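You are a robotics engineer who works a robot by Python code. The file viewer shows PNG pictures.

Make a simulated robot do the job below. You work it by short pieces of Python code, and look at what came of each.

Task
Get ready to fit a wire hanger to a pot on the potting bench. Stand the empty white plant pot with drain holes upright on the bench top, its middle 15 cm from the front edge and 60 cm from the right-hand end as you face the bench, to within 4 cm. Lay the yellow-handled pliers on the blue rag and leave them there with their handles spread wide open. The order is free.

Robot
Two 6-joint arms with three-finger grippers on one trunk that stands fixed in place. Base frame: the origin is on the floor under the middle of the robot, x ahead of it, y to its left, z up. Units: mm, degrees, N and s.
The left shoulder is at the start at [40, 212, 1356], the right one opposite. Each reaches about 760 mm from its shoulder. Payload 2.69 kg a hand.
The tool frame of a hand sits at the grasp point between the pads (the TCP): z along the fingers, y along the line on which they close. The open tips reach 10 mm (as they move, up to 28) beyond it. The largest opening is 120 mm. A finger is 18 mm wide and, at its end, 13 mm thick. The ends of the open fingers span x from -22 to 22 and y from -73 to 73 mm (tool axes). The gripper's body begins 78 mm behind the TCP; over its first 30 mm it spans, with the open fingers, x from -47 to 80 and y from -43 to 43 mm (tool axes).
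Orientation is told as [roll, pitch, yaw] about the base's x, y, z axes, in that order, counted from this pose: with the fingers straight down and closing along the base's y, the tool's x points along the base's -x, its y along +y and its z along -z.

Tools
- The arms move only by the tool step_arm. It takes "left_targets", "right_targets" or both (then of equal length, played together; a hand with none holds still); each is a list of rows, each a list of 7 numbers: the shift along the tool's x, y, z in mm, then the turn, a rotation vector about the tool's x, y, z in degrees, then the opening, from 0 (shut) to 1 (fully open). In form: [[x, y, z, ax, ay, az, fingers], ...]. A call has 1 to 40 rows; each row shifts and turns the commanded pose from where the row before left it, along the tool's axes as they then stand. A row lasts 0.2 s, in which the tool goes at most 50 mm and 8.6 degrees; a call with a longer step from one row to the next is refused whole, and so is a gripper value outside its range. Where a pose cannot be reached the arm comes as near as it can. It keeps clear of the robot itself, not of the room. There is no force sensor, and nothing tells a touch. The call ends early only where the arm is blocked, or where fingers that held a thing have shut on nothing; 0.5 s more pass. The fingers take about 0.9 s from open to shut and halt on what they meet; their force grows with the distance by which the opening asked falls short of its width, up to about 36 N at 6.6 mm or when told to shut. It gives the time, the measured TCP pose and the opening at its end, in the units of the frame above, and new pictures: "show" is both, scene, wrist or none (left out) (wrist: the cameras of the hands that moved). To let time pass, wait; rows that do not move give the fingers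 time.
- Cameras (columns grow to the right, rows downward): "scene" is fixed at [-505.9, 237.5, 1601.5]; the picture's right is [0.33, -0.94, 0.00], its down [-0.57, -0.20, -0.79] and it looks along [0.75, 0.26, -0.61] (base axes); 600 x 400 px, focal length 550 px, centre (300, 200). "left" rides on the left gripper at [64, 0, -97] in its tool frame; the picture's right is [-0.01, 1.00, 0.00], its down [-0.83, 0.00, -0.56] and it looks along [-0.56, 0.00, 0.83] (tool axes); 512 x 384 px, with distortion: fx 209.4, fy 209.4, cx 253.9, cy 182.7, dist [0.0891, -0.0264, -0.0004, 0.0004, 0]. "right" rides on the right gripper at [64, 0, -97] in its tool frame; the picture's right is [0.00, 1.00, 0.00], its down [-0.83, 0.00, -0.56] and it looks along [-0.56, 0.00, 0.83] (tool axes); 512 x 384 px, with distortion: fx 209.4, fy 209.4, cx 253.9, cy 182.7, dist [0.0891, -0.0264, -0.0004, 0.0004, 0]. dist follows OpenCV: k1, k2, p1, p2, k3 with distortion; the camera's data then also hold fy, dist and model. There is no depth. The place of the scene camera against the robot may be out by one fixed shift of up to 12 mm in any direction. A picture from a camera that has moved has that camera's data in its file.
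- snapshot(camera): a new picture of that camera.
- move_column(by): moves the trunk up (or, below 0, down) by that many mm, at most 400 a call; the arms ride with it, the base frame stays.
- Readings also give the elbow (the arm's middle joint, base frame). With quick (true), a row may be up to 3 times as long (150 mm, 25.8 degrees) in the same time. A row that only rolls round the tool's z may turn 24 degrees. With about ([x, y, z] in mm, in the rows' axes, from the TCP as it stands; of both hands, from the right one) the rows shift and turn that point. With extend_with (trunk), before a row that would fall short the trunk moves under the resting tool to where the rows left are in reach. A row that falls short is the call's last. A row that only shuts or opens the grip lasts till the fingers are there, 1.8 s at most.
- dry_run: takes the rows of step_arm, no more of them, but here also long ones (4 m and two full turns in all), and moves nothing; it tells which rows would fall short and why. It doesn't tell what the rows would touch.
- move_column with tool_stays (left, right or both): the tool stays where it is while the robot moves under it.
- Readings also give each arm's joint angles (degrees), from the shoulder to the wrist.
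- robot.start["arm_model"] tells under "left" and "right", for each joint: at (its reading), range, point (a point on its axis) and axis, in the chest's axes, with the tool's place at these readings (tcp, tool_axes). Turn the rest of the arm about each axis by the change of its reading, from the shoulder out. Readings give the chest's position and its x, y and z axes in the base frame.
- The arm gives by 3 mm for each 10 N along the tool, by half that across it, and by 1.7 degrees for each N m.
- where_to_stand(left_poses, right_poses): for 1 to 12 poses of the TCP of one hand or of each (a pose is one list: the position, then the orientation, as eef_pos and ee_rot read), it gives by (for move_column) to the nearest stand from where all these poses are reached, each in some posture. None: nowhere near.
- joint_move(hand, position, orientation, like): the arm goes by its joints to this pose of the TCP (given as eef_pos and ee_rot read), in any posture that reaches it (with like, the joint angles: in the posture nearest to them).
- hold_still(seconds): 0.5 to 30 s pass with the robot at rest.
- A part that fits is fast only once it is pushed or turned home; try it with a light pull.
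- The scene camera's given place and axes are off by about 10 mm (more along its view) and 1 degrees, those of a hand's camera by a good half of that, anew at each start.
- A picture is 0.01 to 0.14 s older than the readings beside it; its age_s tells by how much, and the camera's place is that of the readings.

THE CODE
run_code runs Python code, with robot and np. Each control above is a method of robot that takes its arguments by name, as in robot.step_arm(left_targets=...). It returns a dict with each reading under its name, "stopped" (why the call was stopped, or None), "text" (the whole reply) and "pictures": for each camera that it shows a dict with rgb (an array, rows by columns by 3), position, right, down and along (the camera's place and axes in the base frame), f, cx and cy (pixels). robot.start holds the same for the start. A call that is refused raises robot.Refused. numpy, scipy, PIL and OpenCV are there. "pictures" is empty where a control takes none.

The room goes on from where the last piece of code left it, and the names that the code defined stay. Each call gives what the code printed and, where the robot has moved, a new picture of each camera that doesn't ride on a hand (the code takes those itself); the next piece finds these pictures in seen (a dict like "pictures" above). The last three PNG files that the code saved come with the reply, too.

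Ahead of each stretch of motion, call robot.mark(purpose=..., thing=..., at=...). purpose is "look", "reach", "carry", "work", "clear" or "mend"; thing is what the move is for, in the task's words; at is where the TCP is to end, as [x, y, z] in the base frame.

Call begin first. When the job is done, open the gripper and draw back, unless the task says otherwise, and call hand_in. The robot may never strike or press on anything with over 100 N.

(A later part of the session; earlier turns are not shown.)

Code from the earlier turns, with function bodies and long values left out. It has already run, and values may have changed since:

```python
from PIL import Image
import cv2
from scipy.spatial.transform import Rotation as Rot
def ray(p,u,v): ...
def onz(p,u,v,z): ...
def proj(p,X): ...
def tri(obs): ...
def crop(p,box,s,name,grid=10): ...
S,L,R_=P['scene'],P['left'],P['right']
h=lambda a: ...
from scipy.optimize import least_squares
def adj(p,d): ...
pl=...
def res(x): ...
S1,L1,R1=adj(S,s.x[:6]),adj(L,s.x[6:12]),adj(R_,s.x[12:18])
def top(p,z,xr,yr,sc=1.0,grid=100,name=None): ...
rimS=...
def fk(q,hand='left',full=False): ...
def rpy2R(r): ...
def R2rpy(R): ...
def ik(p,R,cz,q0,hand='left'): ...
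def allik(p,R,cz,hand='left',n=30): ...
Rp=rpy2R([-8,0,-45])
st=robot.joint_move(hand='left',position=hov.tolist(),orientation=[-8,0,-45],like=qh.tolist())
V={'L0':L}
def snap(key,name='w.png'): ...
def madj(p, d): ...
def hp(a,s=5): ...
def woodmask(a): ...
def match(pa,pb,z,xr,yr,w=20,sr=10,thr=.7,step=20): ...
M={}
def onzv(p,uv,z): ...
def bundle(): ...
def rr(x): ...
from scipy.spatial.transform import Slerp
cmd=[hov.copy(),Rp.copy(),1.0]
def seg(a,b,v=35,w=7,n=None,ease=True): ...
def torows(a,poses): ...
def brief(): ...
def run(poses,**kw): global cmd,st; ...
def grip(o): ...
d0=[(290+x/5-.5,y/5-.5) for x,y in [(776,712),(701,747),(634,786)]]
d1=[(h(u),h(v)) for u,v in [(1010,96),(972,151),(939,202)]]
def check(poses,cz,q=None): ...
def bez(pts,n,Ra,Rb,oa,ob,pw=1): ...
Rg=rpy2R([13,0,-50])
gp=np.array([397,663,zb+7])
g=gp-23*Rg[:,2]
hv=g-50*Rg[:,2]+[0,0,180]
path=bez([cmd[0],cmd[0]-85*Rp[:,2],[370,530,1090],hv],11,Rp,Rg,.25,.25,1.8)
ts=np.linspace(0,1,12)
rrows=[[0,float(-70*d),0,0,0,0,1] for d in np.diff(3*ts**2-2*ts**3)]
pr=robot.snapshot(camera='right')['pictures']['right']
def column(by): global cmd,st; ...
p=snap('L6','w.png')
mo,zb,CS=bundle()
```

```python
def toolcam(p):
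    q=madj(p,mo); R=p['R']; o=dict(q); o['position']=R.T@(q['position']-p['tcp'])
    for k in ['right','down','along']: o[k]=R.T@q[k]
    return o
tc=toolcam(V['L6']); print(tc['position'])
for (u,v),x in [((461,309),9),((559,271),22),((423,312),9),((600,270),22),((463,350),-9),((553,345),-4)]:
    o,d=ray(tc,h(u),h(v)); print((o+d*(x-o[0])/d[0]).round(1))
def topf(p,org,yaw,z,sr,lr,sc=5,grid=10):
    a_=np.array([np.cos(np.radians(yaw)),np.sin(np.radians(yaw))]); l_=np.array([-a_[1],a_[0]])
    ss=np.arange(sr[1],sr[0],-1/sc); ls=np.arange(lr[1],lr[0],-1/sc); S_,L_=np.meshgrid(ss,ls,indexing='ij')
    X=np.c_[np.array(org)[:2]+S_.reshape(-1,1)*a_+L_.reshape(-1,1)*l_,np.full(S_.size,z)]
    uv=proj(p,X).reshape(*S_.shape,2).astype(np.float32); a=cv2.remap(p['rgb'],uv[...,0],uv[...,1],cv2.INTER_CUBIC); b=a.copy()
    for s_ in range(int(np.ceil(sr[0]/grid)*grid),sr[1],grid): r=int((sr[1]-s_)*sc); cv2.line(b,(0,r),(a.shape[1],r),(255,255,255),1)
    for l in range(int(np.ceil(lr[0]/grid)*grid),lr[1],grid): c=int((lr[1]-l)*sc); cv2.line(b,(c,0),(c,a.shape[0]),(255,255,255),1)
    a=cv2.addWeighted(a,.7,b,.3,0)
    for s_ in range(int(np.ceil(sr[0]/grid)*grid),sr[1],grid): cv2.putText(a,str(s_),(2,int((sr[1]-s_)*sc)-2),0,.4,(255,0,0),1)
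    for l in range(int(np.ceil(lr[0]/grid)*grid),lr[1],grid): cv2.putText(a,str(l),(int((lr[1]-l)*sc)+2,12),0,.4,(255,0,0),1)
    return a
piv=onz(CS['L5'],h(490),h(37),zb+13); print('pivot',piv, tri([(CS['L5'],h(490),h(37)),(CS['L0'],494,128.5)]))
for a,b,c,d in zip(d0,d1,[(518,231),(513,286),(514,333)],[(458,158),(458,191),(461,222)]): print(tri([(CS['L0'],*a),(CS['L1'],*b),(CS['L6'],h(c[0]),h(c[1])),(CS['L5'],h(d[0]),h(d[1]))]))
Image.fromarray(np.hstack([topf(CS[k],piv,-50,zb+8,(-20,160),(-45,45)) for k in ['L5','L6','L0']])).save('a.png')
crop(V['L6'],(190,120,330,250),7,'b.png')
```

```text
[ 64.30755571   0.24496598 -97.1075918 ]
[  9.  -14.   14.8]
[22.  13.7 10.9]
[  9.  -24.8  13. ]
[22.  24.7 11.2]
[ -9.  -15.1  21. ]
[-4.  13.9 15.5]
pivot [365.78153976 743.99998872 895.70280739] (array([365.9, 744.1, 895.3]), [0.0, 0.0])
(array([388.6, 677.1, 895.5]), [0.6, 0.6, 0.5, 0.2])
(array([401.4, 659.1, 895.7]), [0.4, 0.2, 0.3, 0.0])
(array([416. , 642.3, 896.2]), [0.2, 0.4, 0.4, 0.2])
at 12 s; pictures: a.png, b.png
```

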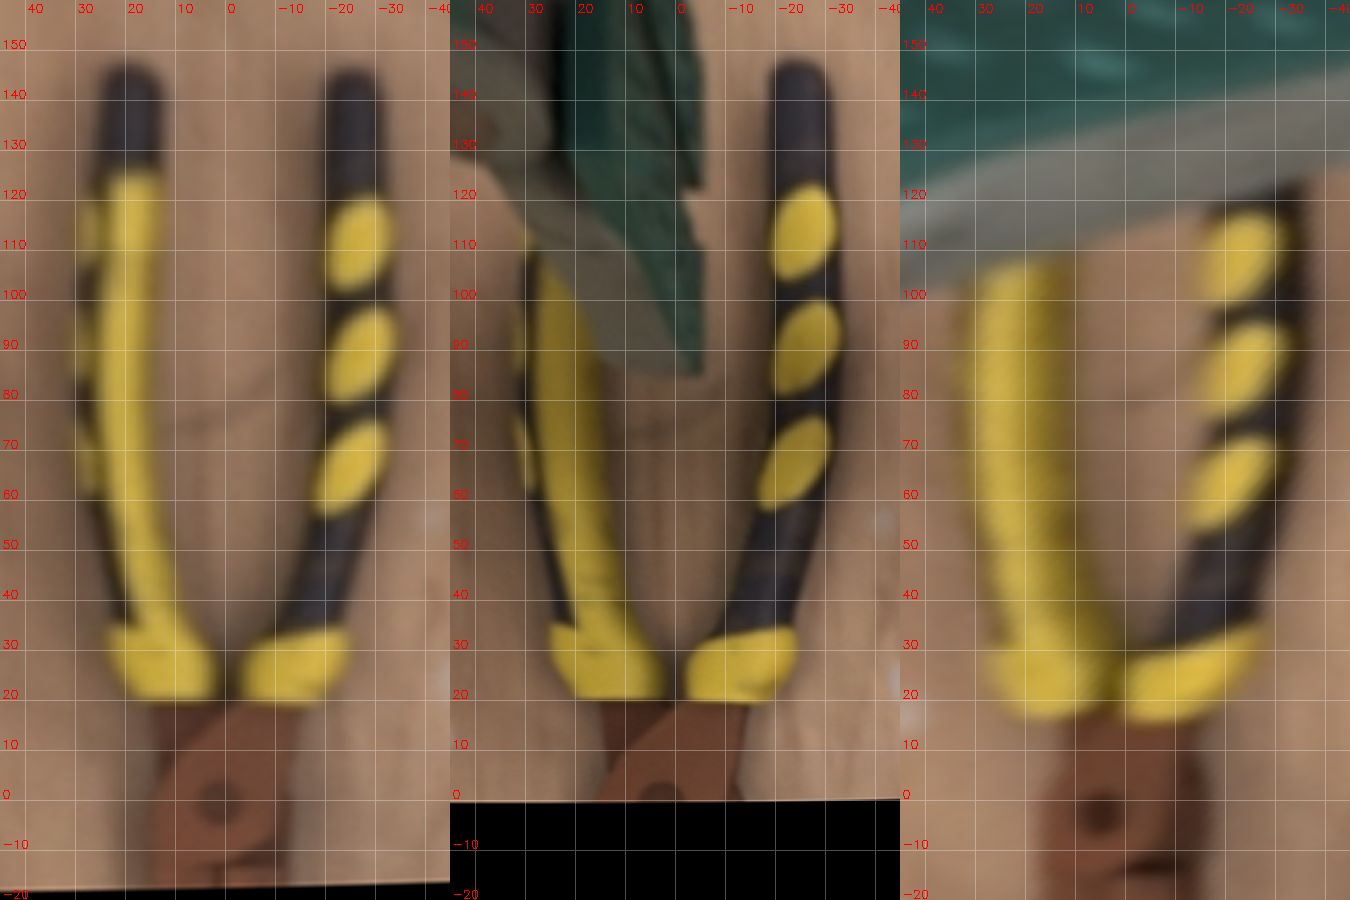

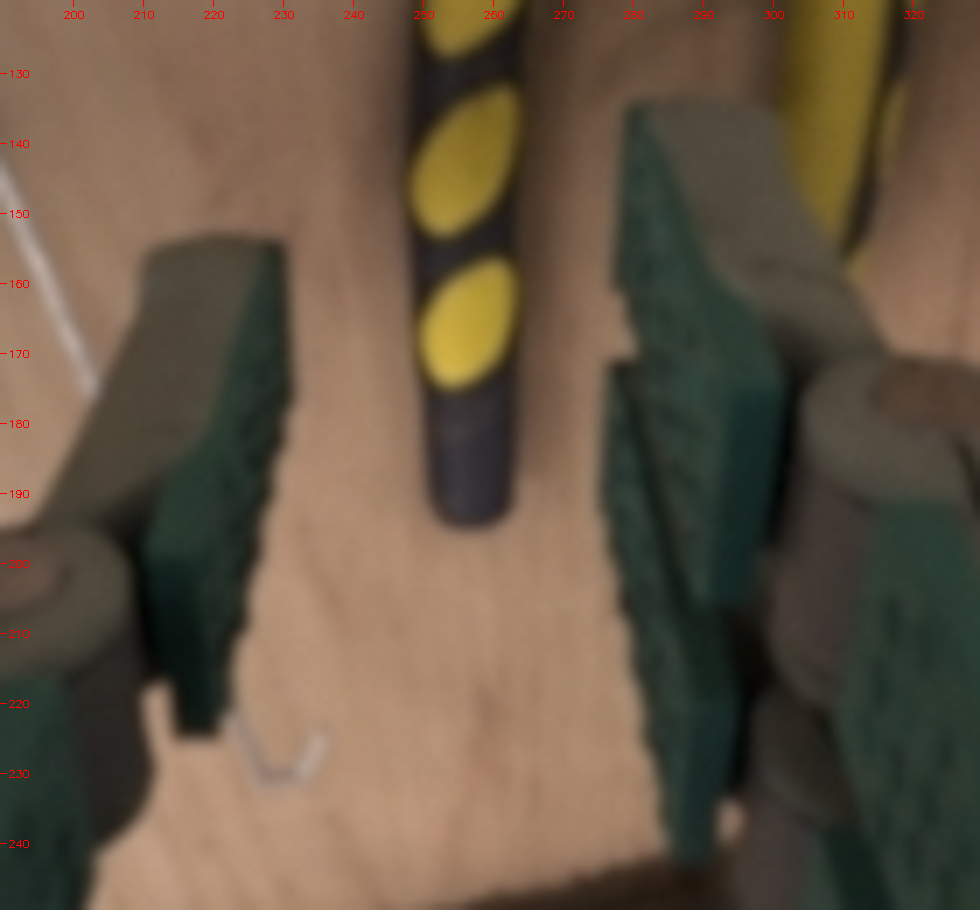

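```python
for nm,lst in [('open',[((293,337),-60.5),((310,386),-60.5),((740,293),60.5),((720,348),60.5),((712,375),60.5),((697,416),60.5),((184,464),-60.5),((217,515),-60.5),((872,403),60.5),((788,550),60.5)]),
               ('30',[((460,308),-15.5),((463,352),-15.5),((558,269),15.5),((555,322),15.5),((554,342),15.5),((551,380),15.5),((433,398),-15.5),((443,449),-15.5),((587,350),15.5),((572,483),15.5)])]:
    print(nm)
    for (u,v),y in lst:
        o,d=ray(tc,h(u),h(v)); print('  ',(o+d*(y-o[1])/d[1]).round(1))
crop(seen['scene'],(200,100,320,200),9,'a.png')
print(proj(S1,[V['L6']['tcp']+V['L6']['R']@np.array(t) for t in [[9,-28,28],[9,-28,20],[9,-28,10],[-9,-28,28],[22,15,28]]]).round(1), proj(S1,[[388.6,677.1,895.5],[401.4,659.1,895.7],[416,642.3,896.2],piv]).round(1))
```

```text
open
   [  4.2 -60.5   6.9]
   [-13.  -60.5   7. ]
   [16.8 60.5  6.4]
   [-0.4 60.5  7.1]
   [-9.5 60.5  6.6]
   [-26.3  60.5   7.5]
   [  4.  -60.5 -39.9]
   [-11.4 -60.5 -39.6]
   [ 17.8  60.5 -40. ]
   [-22.4  60.5 -40.9]
30
   [  4.5 -15.5  24.7]
   [-11.3 -15.5  23.4]
   [15.8 15.5 28.3]
   [-2.  15.5 27. ]
   [-9.3 15.5 26.2]
   [-26.6  15.5  27.9]
   [ 10.7 -15.5 -29.3]
   [ -7.2 -15.5 -26.1]
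   [ 20.5  15.5 -26.9]
   [-18.2  15.5 -26.9]
[[254.8 178. ]
 [254.9 175.5]
 [255.  172.3]
 [262.9 176.4]
 [243.3 164.8]] [[247.5 180.6]
 [257.3 179.1]
 [266.9 176.9]
 [215.5 179.7]]
at 12 s; pictures: a.png
```

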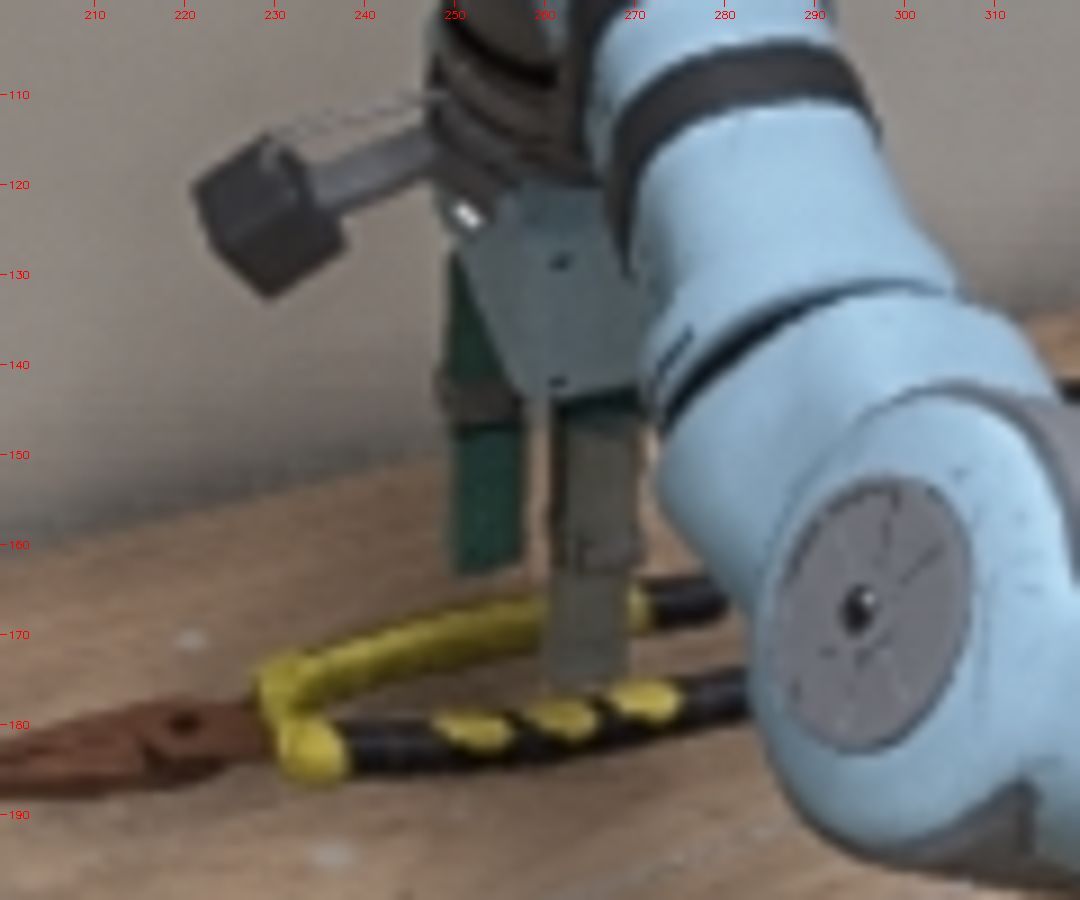

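```python
a_=np.array([np.cos(np.radians(-50)),np.sin(np.radians(-50)),0]); l_=np.array([-a_[1],a_[0],0])
cmd[0]=(cmd[0]+np.array(st['left_eef_pos']))/2
Rg=rpy2R([11.5,0,-54]); G=piv+76*a_-24.8*l_; G[2]=zb+7; g=G-23.5*Rg[:,2]
print(G,g,ik(g,Rg,1175,st['left_joint angles']))
mid=[g-12*Rg[:,2],Rg,.185]
path=seg(cmd,mid,n=3)+[[g-4*Rg[:,2],Rg,.185],[g,Rg,.185]]
dr=robot.dry_run(left_targets=torows(cmd,path))['text']; print(dr)
if 'every row' in dr:
    robot.mark(purpose='reach',thing='yellow-handled pliers',at=g.tolist())
    run(path); p=snap('L7','w.png'); crop(p,(190,90,330,230),7,'b.png')
```

```text
[395.63549591 669.83947833 889.70280739] [391.8451328  667.08561833 912.73103795] (array([  72.3,   53.7,    0. ,   12. ,   17.3,  -80.2, -106.3]), 0.6)
every row is in reach
t 13.3 stopped None pos [391.4, 665.8, 911.5] rot [11.4, 0.0, -54.3] open 21.7 q [71.3, 53.7, 0.0, 13.3, 18.1, -80.9, -106.0] chest [1.1, 0.8, 1176.0] | cmd [391.8 667.1 912.7] [ 11.5  -0.  -54. ]
at 13 s; pictures: scene, w.png, b.png
```

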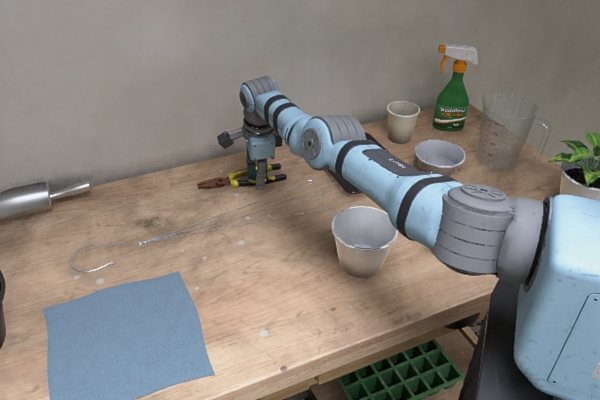

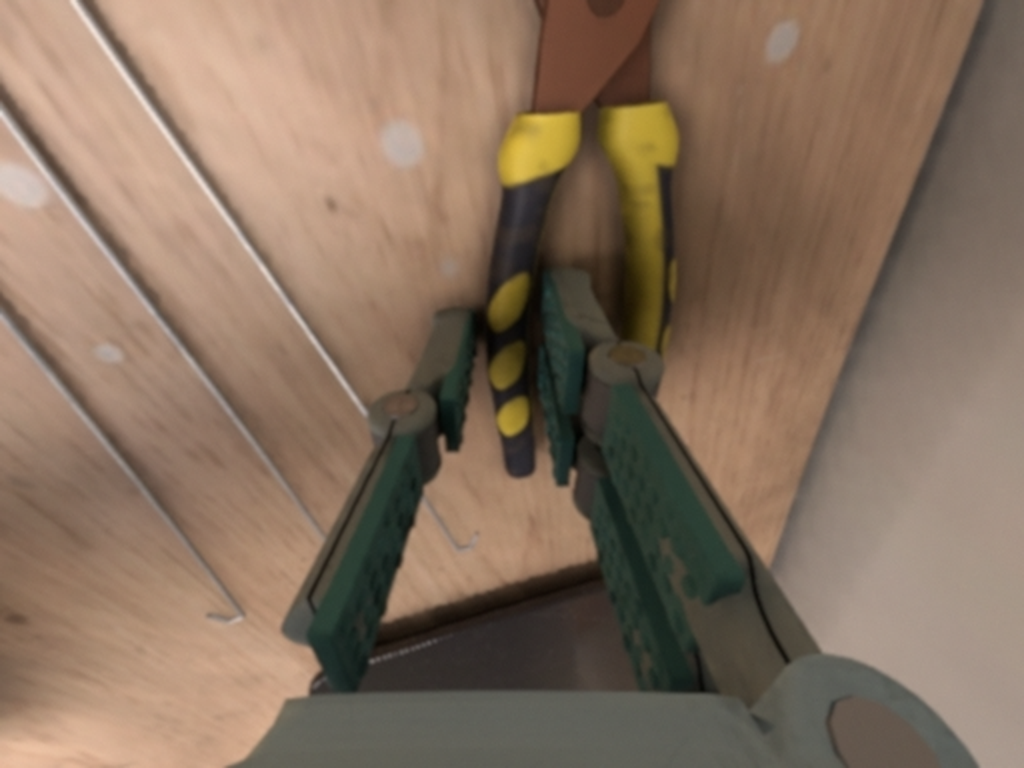

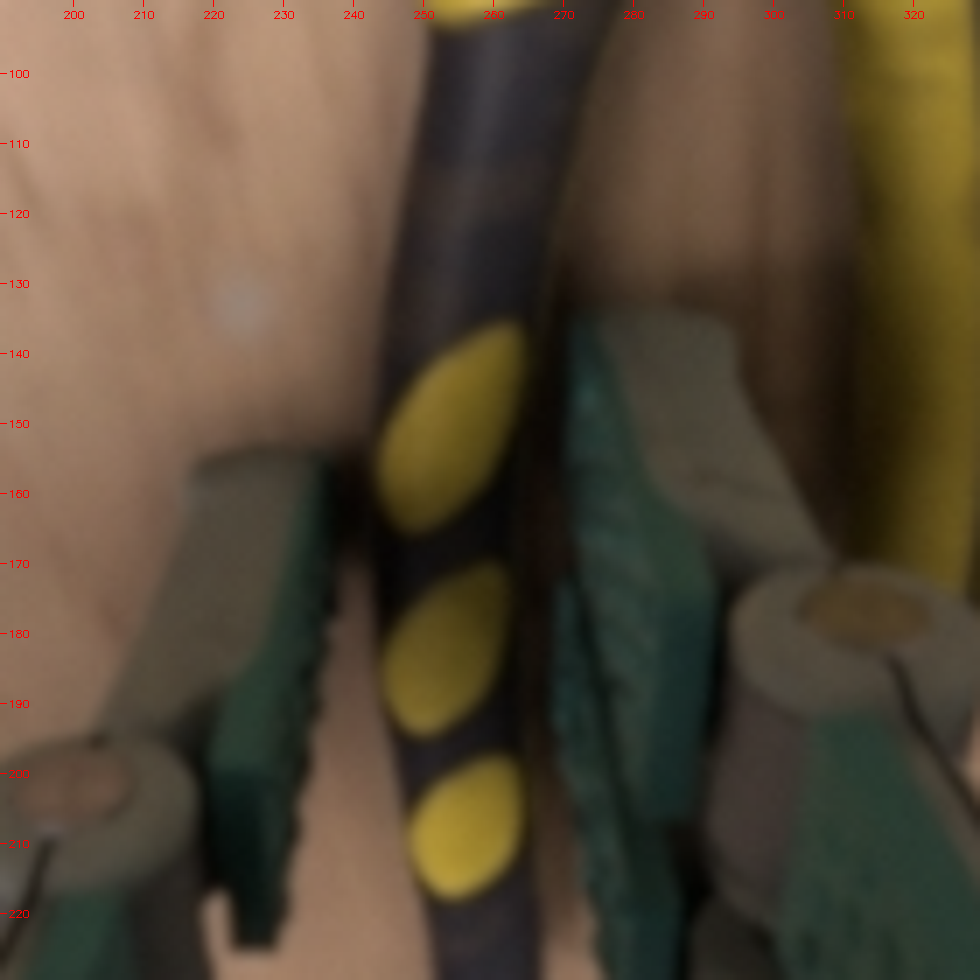

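```python
grip(0); p=snap('L8','w.png'); crop(p,(190,90,330,230),7,'b.png')
crop(robot.snapshot(camera='scene')['pictures']['scene'],(190,120,310,210),9,'a.png')
```

```text
t 14.1 stopped None pos [391.9, 666.0, 911.5] rot [11.5, 0.1, -54.3] open 15.9 q [71.4, 53.6, 0.0, 13.2, 18.0, -80.8, -106.1] chest [1.0, 0.8, 1176.0] | cmd [391.8 667.1 912.7] [ 11.5  -0.  -54. ]
at 14 s; pictures: scene, w.png, b.png, a.png
```

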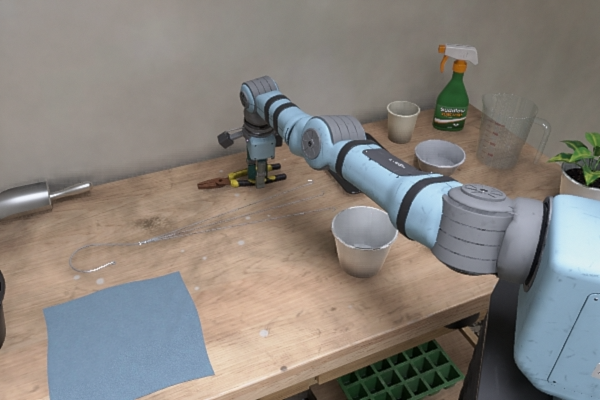

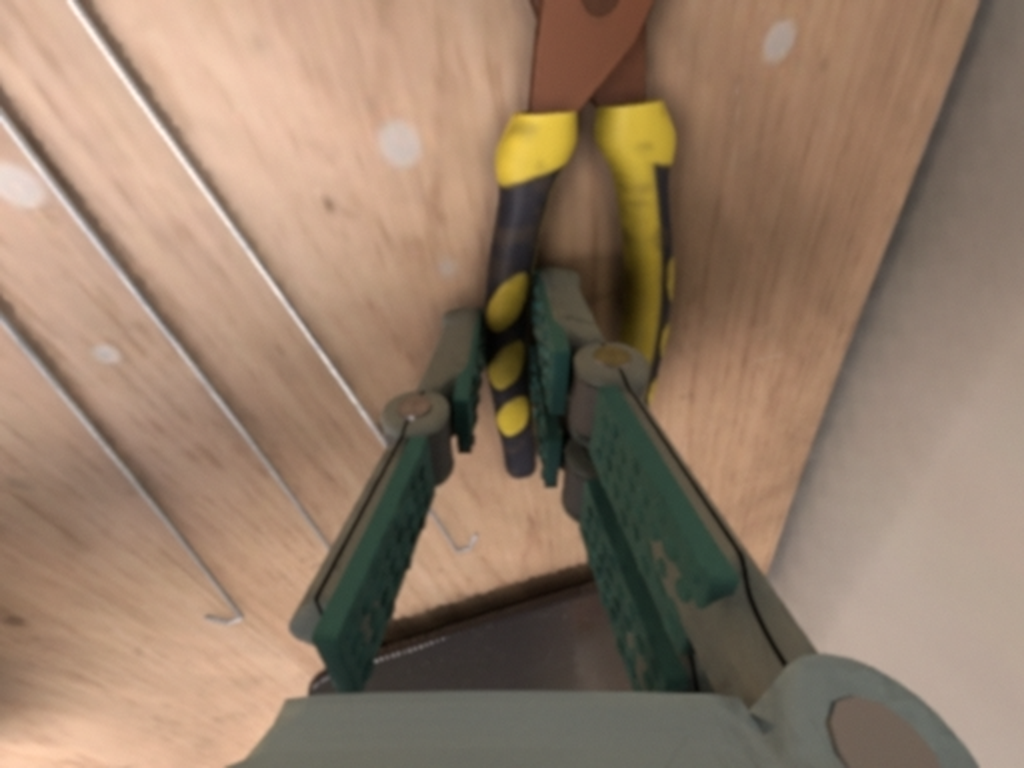

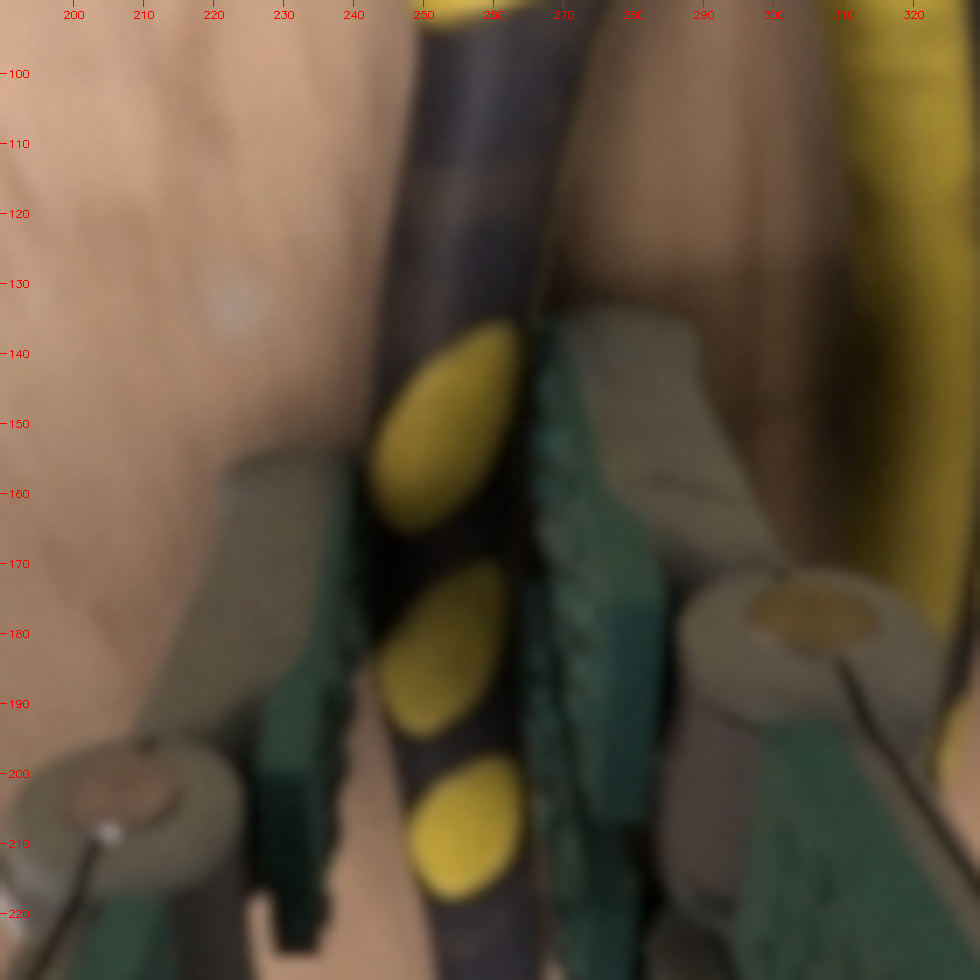

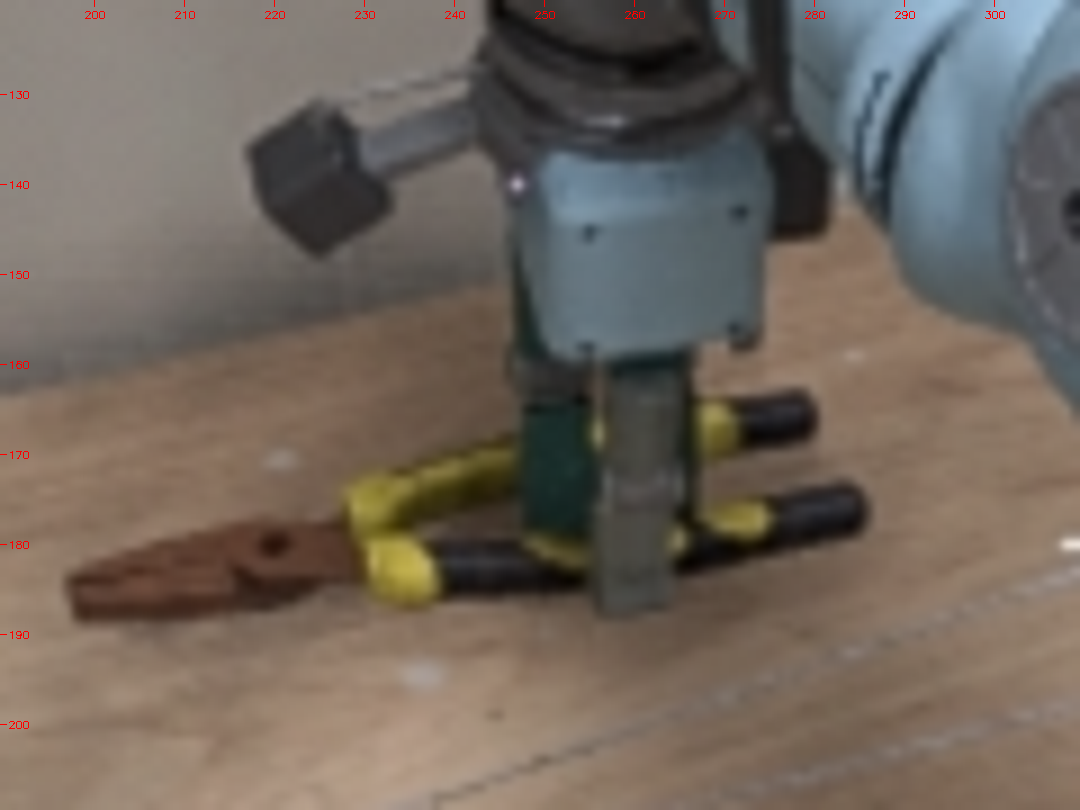

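```python
M['L6','L7']=match(madj(V['L6'],mo),madj(V['L7'],mo),zb,(150,620),(350,850),w=14,sr=6)
M['L5','L7']=match(madj(V['L5'],mo),madj(V['L7'],mo),zb,(150,620),(350,850),w=14,sr=6)
mo,zb,CS=bundle()
X3=[];uv=[]
for c,a,b in pl:
    if c[0]=='S': X3.append(onz(CS['L0'],*b,zb)); uv.append(np.array(a)-(.5 if len(uv)<5 else 0))
X3+= [piv,[388.6,677.1,895.5],[416,642.3,896.2]]; uv+=[(219.8,179.5),(251.5,180),(270.5,177)]
def f(x):
    c=adj(S,x); r=list(((proj(c,np.array(X3))-np.array(uv))/.7).ravel())+list(x[:3]/8)+list(x[3:]/.7)
    r+=[(np.linalg.norm(onz(c,u,v,972.8)[:2]-[239,456.9])-58.3)/1.5 for u,v in rimS[::2]]
    r+=[((onz(c,h(u),h(v),zb)[:2]-[195.5,203])@[.721,.693])/4 for u,v in [(575,738),(420,792)]]
    return np.array(r)
s=least_squares(f,np.zeros(6),loss='soft_l1'); S2=adj(S,s.x); print(s.x.round(2),s.fun.round(1))
rag=np.array([onz(S2,h(u),h(v),zb+2)[:2] for u,v in [(358,543),(428,749),(86,619)]]); ragp=np.array([rag[0],rag[2],rag[1]+rag[2]-rag[0],rag[1]]); Rc=ragp.mean(0); print(ragp.round(),Rc)
top(S2,zb+2,(-300,300),(350,1000),1.5,50,'a.png')
# pliers frame at pick (pivot, heading -50.7) and hand in that frame
Rz=lambda d:Rot.from_euler('z',d,degrees=True).as_matrix()
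piv0=piv+1.0*l_; psi0=-51.3
tp=Rz(-psi0)@(np.array(st['left_eef_pos'])-[piv0[0],piv0[1],0]); tR=Rz(-psi0)@rpy2R(st['left_ee_rot']); print(tp,R2rpy(tR))
def margin(pv,psi):
    pts=np.array([[-48,28],[-48,-28],[122,88],[122,-88],[135,68],[135,-68]])@Rz(psi)[:2,:2].T+pv
    m=1e9
    for i in range(4):
        e=ragp[(i+1)%4]-ragp[i]; n=np.array([-e[1],e[0]])/np.linalg.norm(e); n*=np.sign((Rc-ragp[i])@n); m=min(m,((pts-ragp[i])@n).min())
    return m
for psi in [0,30,45,55,65,80,90]:
    pv=Rc-Rz(psi)[:2,0]*50; P_=Rz(psi)@tp+[*pv,2]; A=Rz(psi)@tR
    sp=pv+Rz(psi)[:2,0]*92
    print(psi,'pivot',pv.round(),'margin',round(margin(pv,psi)),'wrist place',(P_-220*A[:,2]).round(),'spread',sp.round())
```

```text
mount [ 3.2   0.65 -0.43 -0.21 -0.38 -0.03] z 881.1 sd [1.12 0.94 1.43 0.06 0.05 0.13 1.74] rms 0.42
[ 4.23  2.93  9.44 -0.89  0.26  1.24] [-0.7  1.3  0.   0.9  0.3  1.1 -0.6  0.7 -0.1  0.2  0.5  1.2 -0.2 -1.1
 -0.1 -0.8  0.  -0.2  0.5 -1.   0.5  0.4  1.2 -1.3  0.4  1.8  0.5 -0.5
 -0.2 -0.4  0.2 -0.  -1.2 -0.8]
[[  94.  690.]
 [ -68.  859.]
 [-240.  698.]
 [ -78.  529.]] [-73.10121971 694.09123932]
[ 77.22662576 -29.38502219 911.5       ] [11.5  0.1 -3. ]
0 pivot [-123.  694.] margin 4 wrist place [ -48.  621. 1129.] spread [-31. 694.]
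30 pivot [-116.  669.] margin 15 wrist place [ -15.  643. 1129.] spread [-37. 715.]
45 pivot [-108.  659.] margin 20 wrist place [  -3.  660. 1129.] spread [-43. 724.]
55 pivot [-102.  653.] margin 16 wrist place [1.000e+00 6.730e+02 1.129e+03] spread [-49. 728.]
65 pivot [-94. 649.] margin 9 wrist place [   4.  686. 1129.] spread [-55. 732.]
80 pivot [-82. 645.] margin 3 wrist place [   3.  706. 1129.] spread [-66. 735.]
90 pivot [-73. 644.] margin 4 wrist place [   0.  719. 1129.] spread [-73. 736.]
at 14 s; pictures: a.png
```

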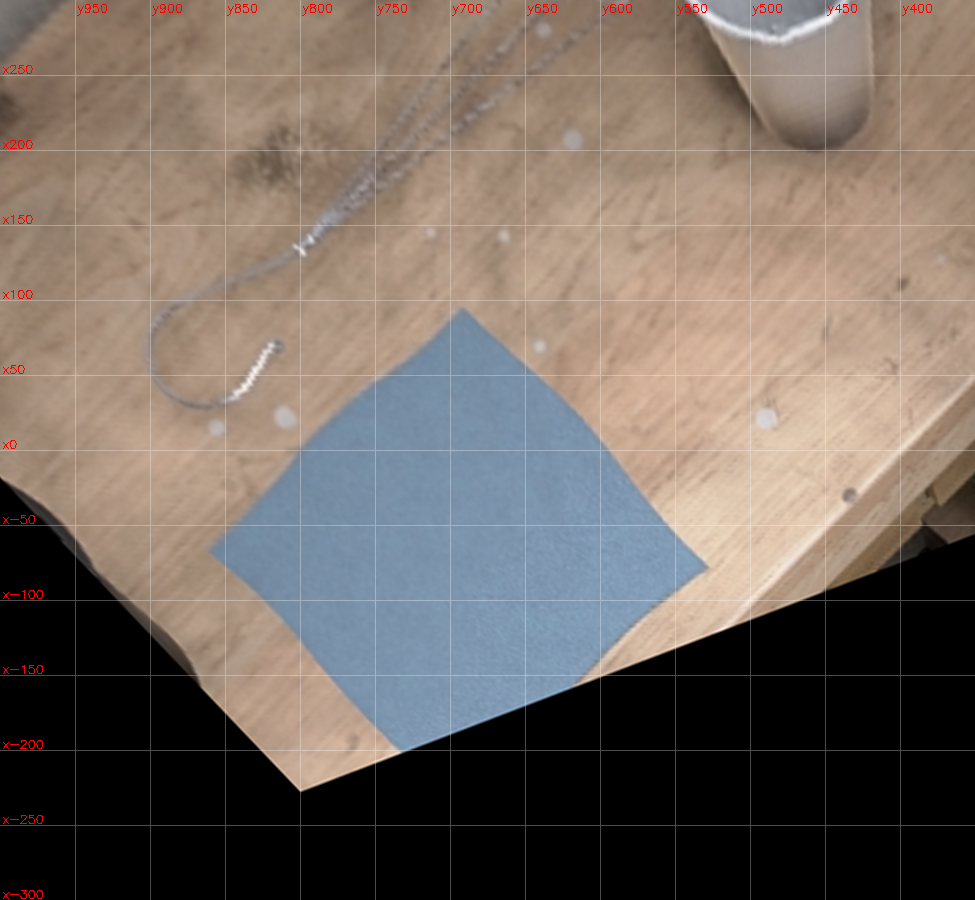

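```python
q4s=np.linspace(13,110,200); Wq=np.array([fk([0,90,0,q,0,0,0],full=True)[2][5]-fk([0,90,0,q,0,0,0],full=True)[2][1] for q in q4s]); Dq=np.linalg.norm(Wq,axis=1)
def arm3(w,cz):
    d=np.array(w)-[40.2,211.4,cz+1]; D=np.linalg.norm(d)
    if D>Dq[0]: return None
    q4=np.interp(-D,-Dq,q4s); m=np.interp(q4,q4s,Wq[:,0]); rho=np.hypot(d[0],d[2])
    if abs(m)>rho: return None
    return np.degrees(np.arctan2(d[2],d[0])+np.arccos(m/rho)),q4
def amarg(w,cz):
    d=np.array(w)-[40.2,211.4,cz+1]; D=np.linalg.norm(d); rho=np.hypot(d[0],d[2]); ph=np.degrees(np.arctan2(d[2],d[0]))
    m=rho*np.cos(np.radians(max(-64-ph,12))); Dmin=np.interp(m,Wq[:150,0],Dq[:150])
    return 533.5-D, D-Dmin
print(arm3([0,680,1134],1365),amarg([0,680,1134],1365))
def poses_for(psi,pv,lean,roll=1.0,s=88):
    P_=Rz(psi)@tp+[*pv,2]; A=Rz(psi)@tR
    As=rpy2R([roll,-lean,psi]); tip=np.r_[pv+Rz(psi)[:2,0]*s,889.]; Ps=tip-27*As[:,2]
    return (P_,A),(Ps,As)
from scipy.optimize import differential_evolution
for psi in [45,55,65,75,85,95]:
    def cost(x):
        (P_,A),(Ps,As)=poses_for(psi,x[:2],x[2])
        return -min(min(amarg(P_-220*A[:,2],x[3]))*2,min(amarg(Ps-220*As[:,2],x[3]))*2,margin(x[:2],psi))+.05*x[2]
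    r=differential_evolution(cost,[(-140,-40),(590,700),(0,10),(1280,1367)],seed=0,tol=1e-4); x=r.x
    (P_,A),(Ps,As)=poses_for(psi,x[:2],x[2])
    print(psi,x.round(1),round(margin(x[:2],psi),1),(P_-220*A[:,2]).round(),np.round(amarg(P_-220*A[:,2],x[3]),1),(Ps-220*As[:,2]).round(),np.round(amarg(Ps-220*As[:,2],x[3]),1),As[:,2].round(2))
```

```text
(np.float64(-46.82049037268299), np.float64(34.887532226252546)) (np.float64(9.070786473522276), np.float64(17.29520331150809))
45 [ -80.6  650.    10.  1367. ] 6.0 [  24.  651. 1129.] [32.5  3. ] [ -46.  679. 1132.] [ 3.  16.3] [ 0.11  0.14 -0.98]
55 [ -79.5  637.7   10.  1367. ] 16.1 [  24.  657. 1129.] [27.3  8.1] [ -50.  672. 1132.] [ 8.1 10.4] [ 0.09  0.15 -0.98]
65 [ -68.   619.7    5.3 1365.5] 15.5 [  30.  657. 1129.] [28.5  7.7] [ -36.  677. 1135.] [ 7.7 11.6] [ 0.02  0.09 -1.  ]
75 [ -71.1  623.3    7.2 1358.7] 15.0 [  19.  677. 1129.] [13.4 16.6] [ -52.  677. 1134.] [7.5 7.5] [ 0.02  0.13 -0.99]
85 [ -74.6  619.9    6.2 1351.2] 11.1 [   5.  689. 1129.] [ 5.6 18.1] [ -65.  681. 1135.] [5.6 5.6] [-0.01  0.11 -0.99]
95 [ -78.2  613.5    3.8 1339.3] 6.7 [ -12.  695. 1129.] [ 3.4 13.2] [ -80.  685. 1135.] [3.4 3.4] [-0.02  0.06 -1.  ]
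at 14 s; pictures: none, as the robot has not moved
```

```python
psi=60; pv=np.array([-76.,632.]); (Pp,Ap),(Ps,As)=poses_for(psi,pv,8)
robot.mark(purpose='carry',thing='yellow-handled pliers',at=Pp.tolist())
column(35)
p=snap('L9','w.png')
crop(robot.snapshot(camera='scene')['pictures']['scene'],(180,110,300,200),9,'a.png')
```

```text
t 15.2 stopped None pos [392.7, 666.4, 945.8] rot [11.2, -0.1, -54.2] open 15.9 q [71.0, 53.8, 0.0, 14.0, 18.4, -81.6, -105.9] chest [0.7, 0.5, 1208.9] | cmd [391.8 667.1 947.7] [ 11.5  -0.  -54. ]
at 15 s; pictures: scene, w.png, a.png
```

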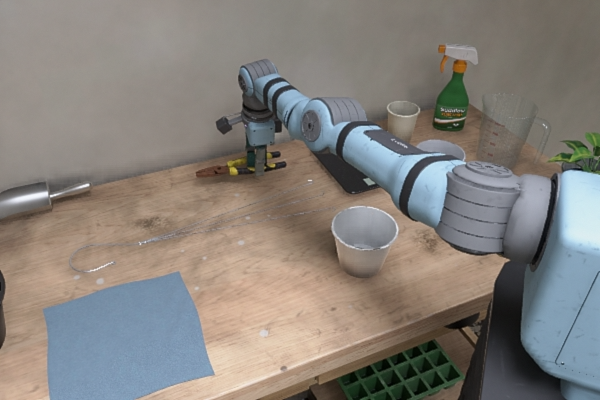

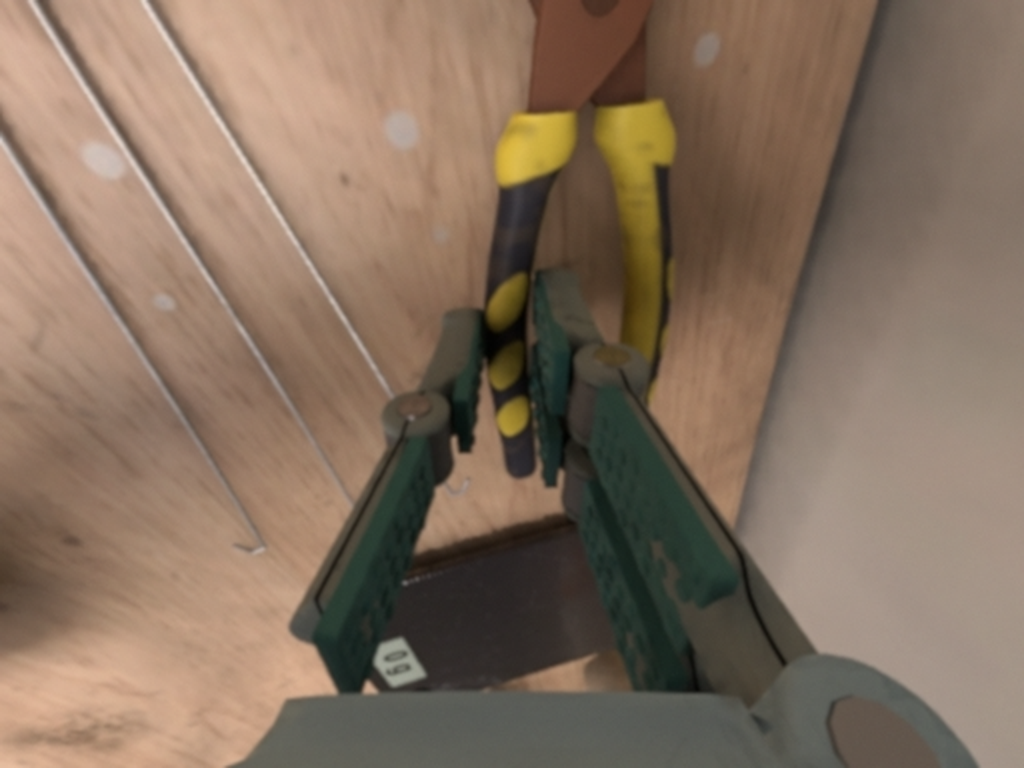

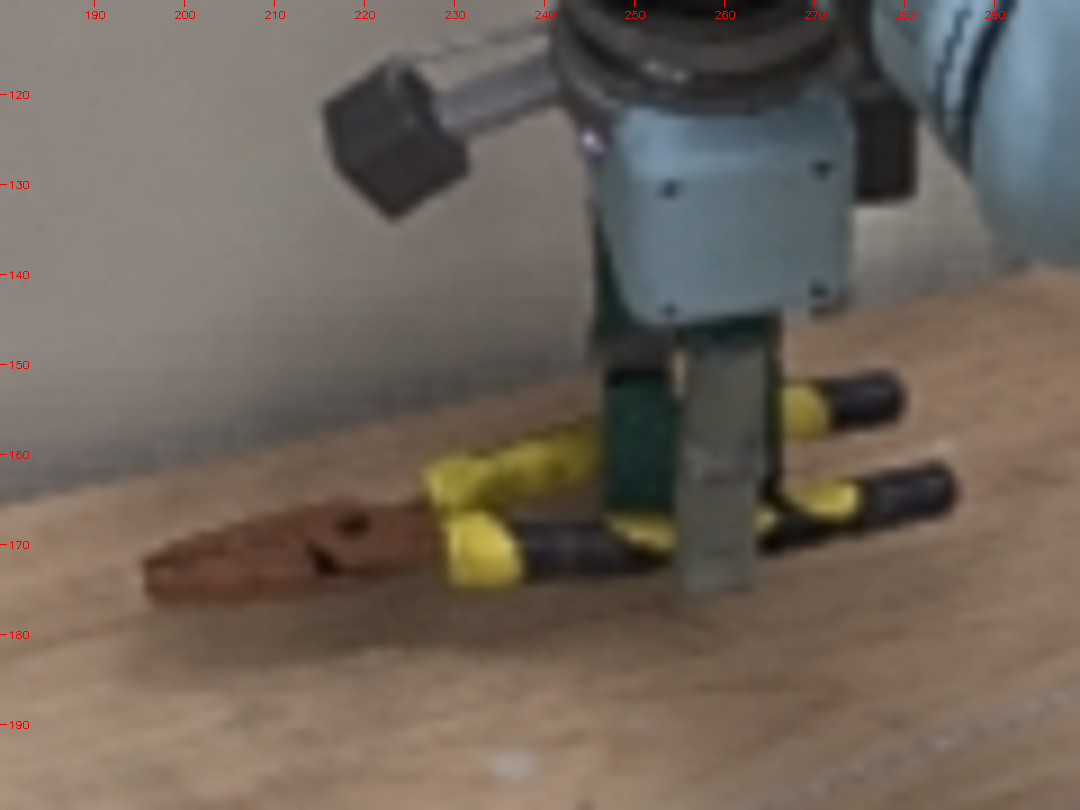

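```python
column(157)
cz=st['chest position'][2]; sh=np.array([40.2,211.4,cz+1])
cmd=[np.array(st['left_eef_pos']),rpy2R(st['left_ee_rot']),0]
w0=cmd[0]-220*cmd[1][:,2]; wp=Pp-220*Ap[:,2]; w1=wp+[22,30,32]
print(w0,wp,w1,amarg(w1,cz),amarg(wp,cz))
def swing(w0,w1,r0,r1,n):
    out=[]; d0=w0-sh; d1=w1-sh
    for i in range(1,n+1):
        t=i/n; t=.35*t+.65*(3*t*t-2*t**3)
        d=d0*(1-t)+d1*t; D=np.linalg.norm(d1)+(np.linalg.norm(d0)-np.linalg.norm(d1))*(1-t)**3
        w=sh+d/np.linalg.norm(d)*D; A=rpy2R(np.array(r0)*(1-t)+np.array(r1)*t)
        out.append([w+220*A[:,2],A,0])
    return out
path=swing(w0,w1,R2rpy(cmd[1]),R2rpy(Ap),19)
check(path,cz)
print(np.abs(np.array(torows(cmd,path))).max(0).round(1))
print(robot.dry_run(left_targets=torows(cmd,path+seg(path[-1],[Pp,Ap,0],n=4)))['text'])
```

```text
t 17.6 stopped None pos [392.1, 666.2, 1102.6] rot [11.3, 0.0, -54.3] open 15.9 q [71.7, 53.7, 0.0, 13.3, 17.9, -81.3, -106.1] chest [1.1, 0.9, 1364.7] | cmd [ 391.8  667.1 1104.7] [ 11.5  -0.  -54. ]
[ 357.0925801   641.04461692 1318.33522488] [  25.05130072  660.61488704 1129.08310666] [  47.05130072  690.61488704 1161.08310666] (np.float64(12.38396558876559), np.float64(12.1231771985955)) (np.float64(25.552116807363234), np.float64(8.876587100419783))
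[ 385.  671. 1099.] [ 11.   0. -52.] [  70.    54.4    0.    13.9   18.9  -80.9 -104. ] 0.0
[ 374.  677. 1093.] [ 11.   0. -48.] [ 63.2  55.9   0.   20.5  23.7 -83.2 -99.1] 0.0
[ 360.  684. 1086.] [ 11.   0. -43.] [ 57.8  57.6   0.   24.3  27.6 -83.8 -93.9] 0.0
[ 344.  692. 1078.] [ 11.   0. -38.] [ 52.2  59.5   0.   27.4  31.6 -83.7 -88. ] 0.0
[ 324.  701. 1068.] [ 11.   0. -32.] [ 46.   61.6   0.   29.9  36.1 -82.9 -81.5] 0.0
[ 302.  709. 1058.] [ 11.   0. -25.] [ 39.1  63.9   0.   32.   41.1 -81.6 -74.4] 0.0
[ 277.  717. 1047.] [ 11.   0. -18.] [ 31.5  66.2   0.   33.7  46.8 -79.7 -66.9] 0.0
[ 251.  724. 1035.] [ 11.   0. -10.] [ 22.9  68.5   0.   35.1  53.3 -77.2 -59.1] 0.0
[ 223.  729. 1024.] [11.  0. -3.] [ 13.6  70.8   0.   36.1  60.4 -74.2 -51.3] 0.0
[ 195.  733. 1012.] [11.  0.  5.] [  3.8  72.8   0.   36.9  68.  -70.7 -43.7] 0.0
[ 166.  735. 1001.] [11.  0. 13.] [ -6.2  74.5   0.   37.5  75.9 -66.9 -36.6] 0.0
[138. 736. 990.] [11.  0. 20.] [-15.7  75.7   0.   37.9  83.6 -63.2 -30.2] 0.0
[112. 734. 981.] [11.  0. 28.] [-24.1  76.4   0.   38.1  90.6 -59.9 -24.5] 0.0
[ 88. 732. 972.] [11.  0. 34.] [-31.1  76.6   0.   38.3  96.5 -57.2 -19.6] 0.0
[ 66. 728. 964.] [11.  0. 41.] [-36.6  76.4   0.   38.3 101.2 -55.2 -15.4] 0.0
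[ 47. 724. 958.] [11.  0. 46.] [-40.7  75.9   0.   38.4 104.8 -53.7 -11.8] 0.0
[ 31. 720. 952.] [11.  0. 51.] [-43.7  75.4   0.   38.4 107.5 -52.7  -8.7] 0.0
[ 19. 717. 948.] [11.  0. 54.] [-45.7  74.8   0.   38.4 109.4 -52.   -6.3] 0.0
[ 10. 714. 946.] [12.  0. 57.] [-47.1  74.3   0.   38.4 110.7 -51.5  -4.7] 0.0
[28.6  7.9 11.9  0.   1.5  7.6  0. ]
every row is in reach
at 18 s; pictures: scene
```

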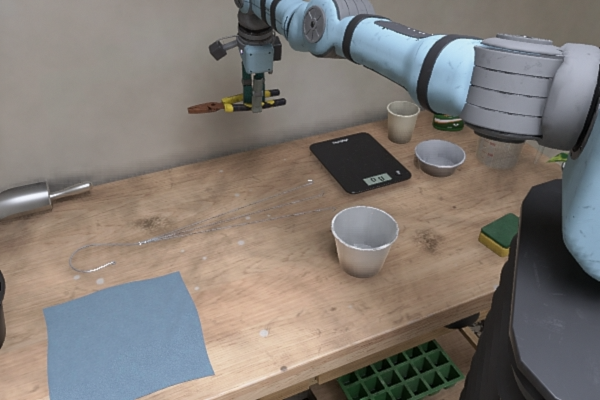

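```python
run(path)
p=snap('L10','w.png')
top(madj(p,mo),zb+2,(-300,300),(350,1000),1.5,50,'a.png')
```

```text
t 21.9 stopped None pos [10.4, 713.1, 945.6] rot [11.5, -0.4, 57.3] open 15.9 q [-49.8, 75.0, 0.0, 40.1, 112.9, -49.7, -3.7] chest [0.2, 0.0, 1367.0] | cmd [ 10.1 714.2 945.5] [11.5  0.1 57. ]
at 22 s; pictures: scene, w.png, a.png
```

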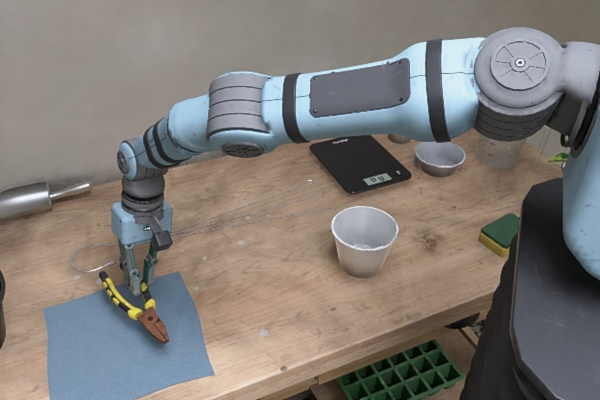

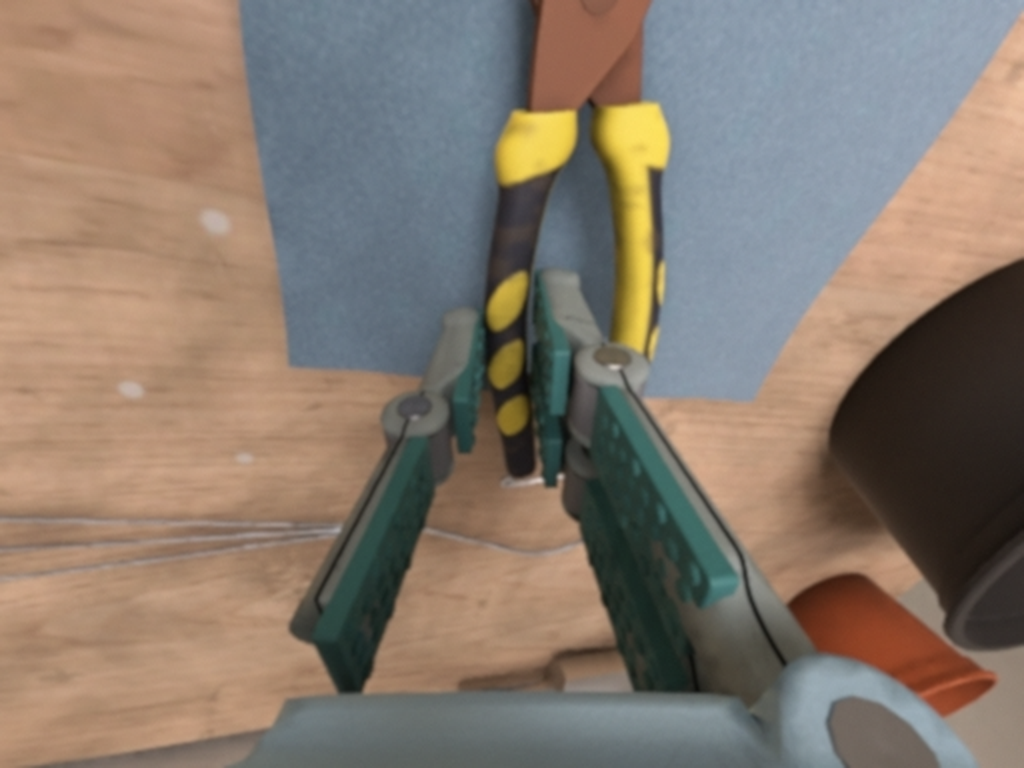

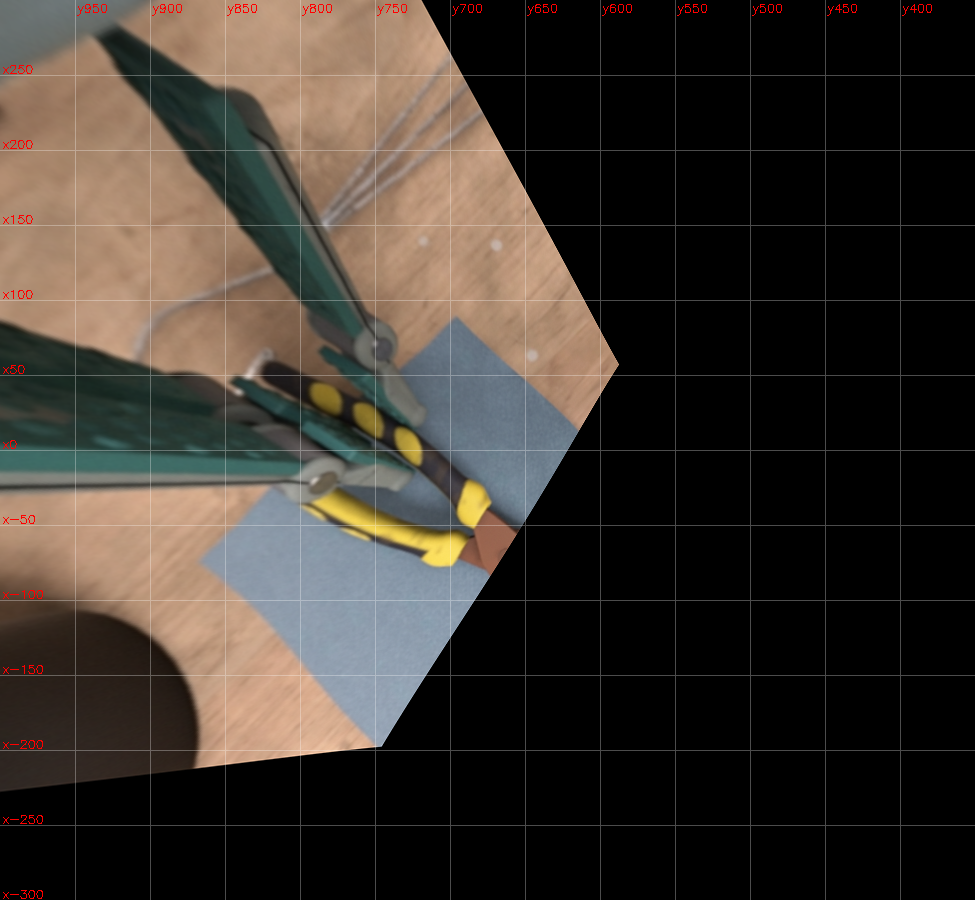

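```python
cz=st['chest position'][2]
pv=np.array([-79.,636.]); (Pp,Ap),(Ps,As)=poses_for(psi,pv,8)
path=[[Pp+np.array(d),Ap,0] for d in [(15,22,26),(6,11,17),(1,3,9),(0,.5,4),(0,0,0)]]
for p_,A,o in path: print(np.round(amarg(p_-220*A[:,2],cz),1))
dr=robot.dry_run(left_targets=torows(cmd,path))['text']; print(dr)
if 'every row' in dr:
    run(path); p=snap('L11','w.png')
    crop(robot.snapshot(camera='scene')['pictures']['scene'],(60,250,240,390),6,'a.png')
```

```text
[12.8 13.2]
[18.8  9.1]
[22.3  8.2]
[22.3 10.5]
[20.8 14. ]
every row is in reach
t 23.3 stopped None pos [-14.6, 687.9, 913.8] rot [11.4, -0.4, 57.2] open 15.9 q [-56.0, 71.8, 0.0, 48.0, 111.7, -41.4, 0.7] chest [0.3, 0.2, 1367.0] | cmd [-14.9 688.2 913.5] [11.5  0.1 57. ]
at 23 s; pictures: scene, w.png, a.png
```

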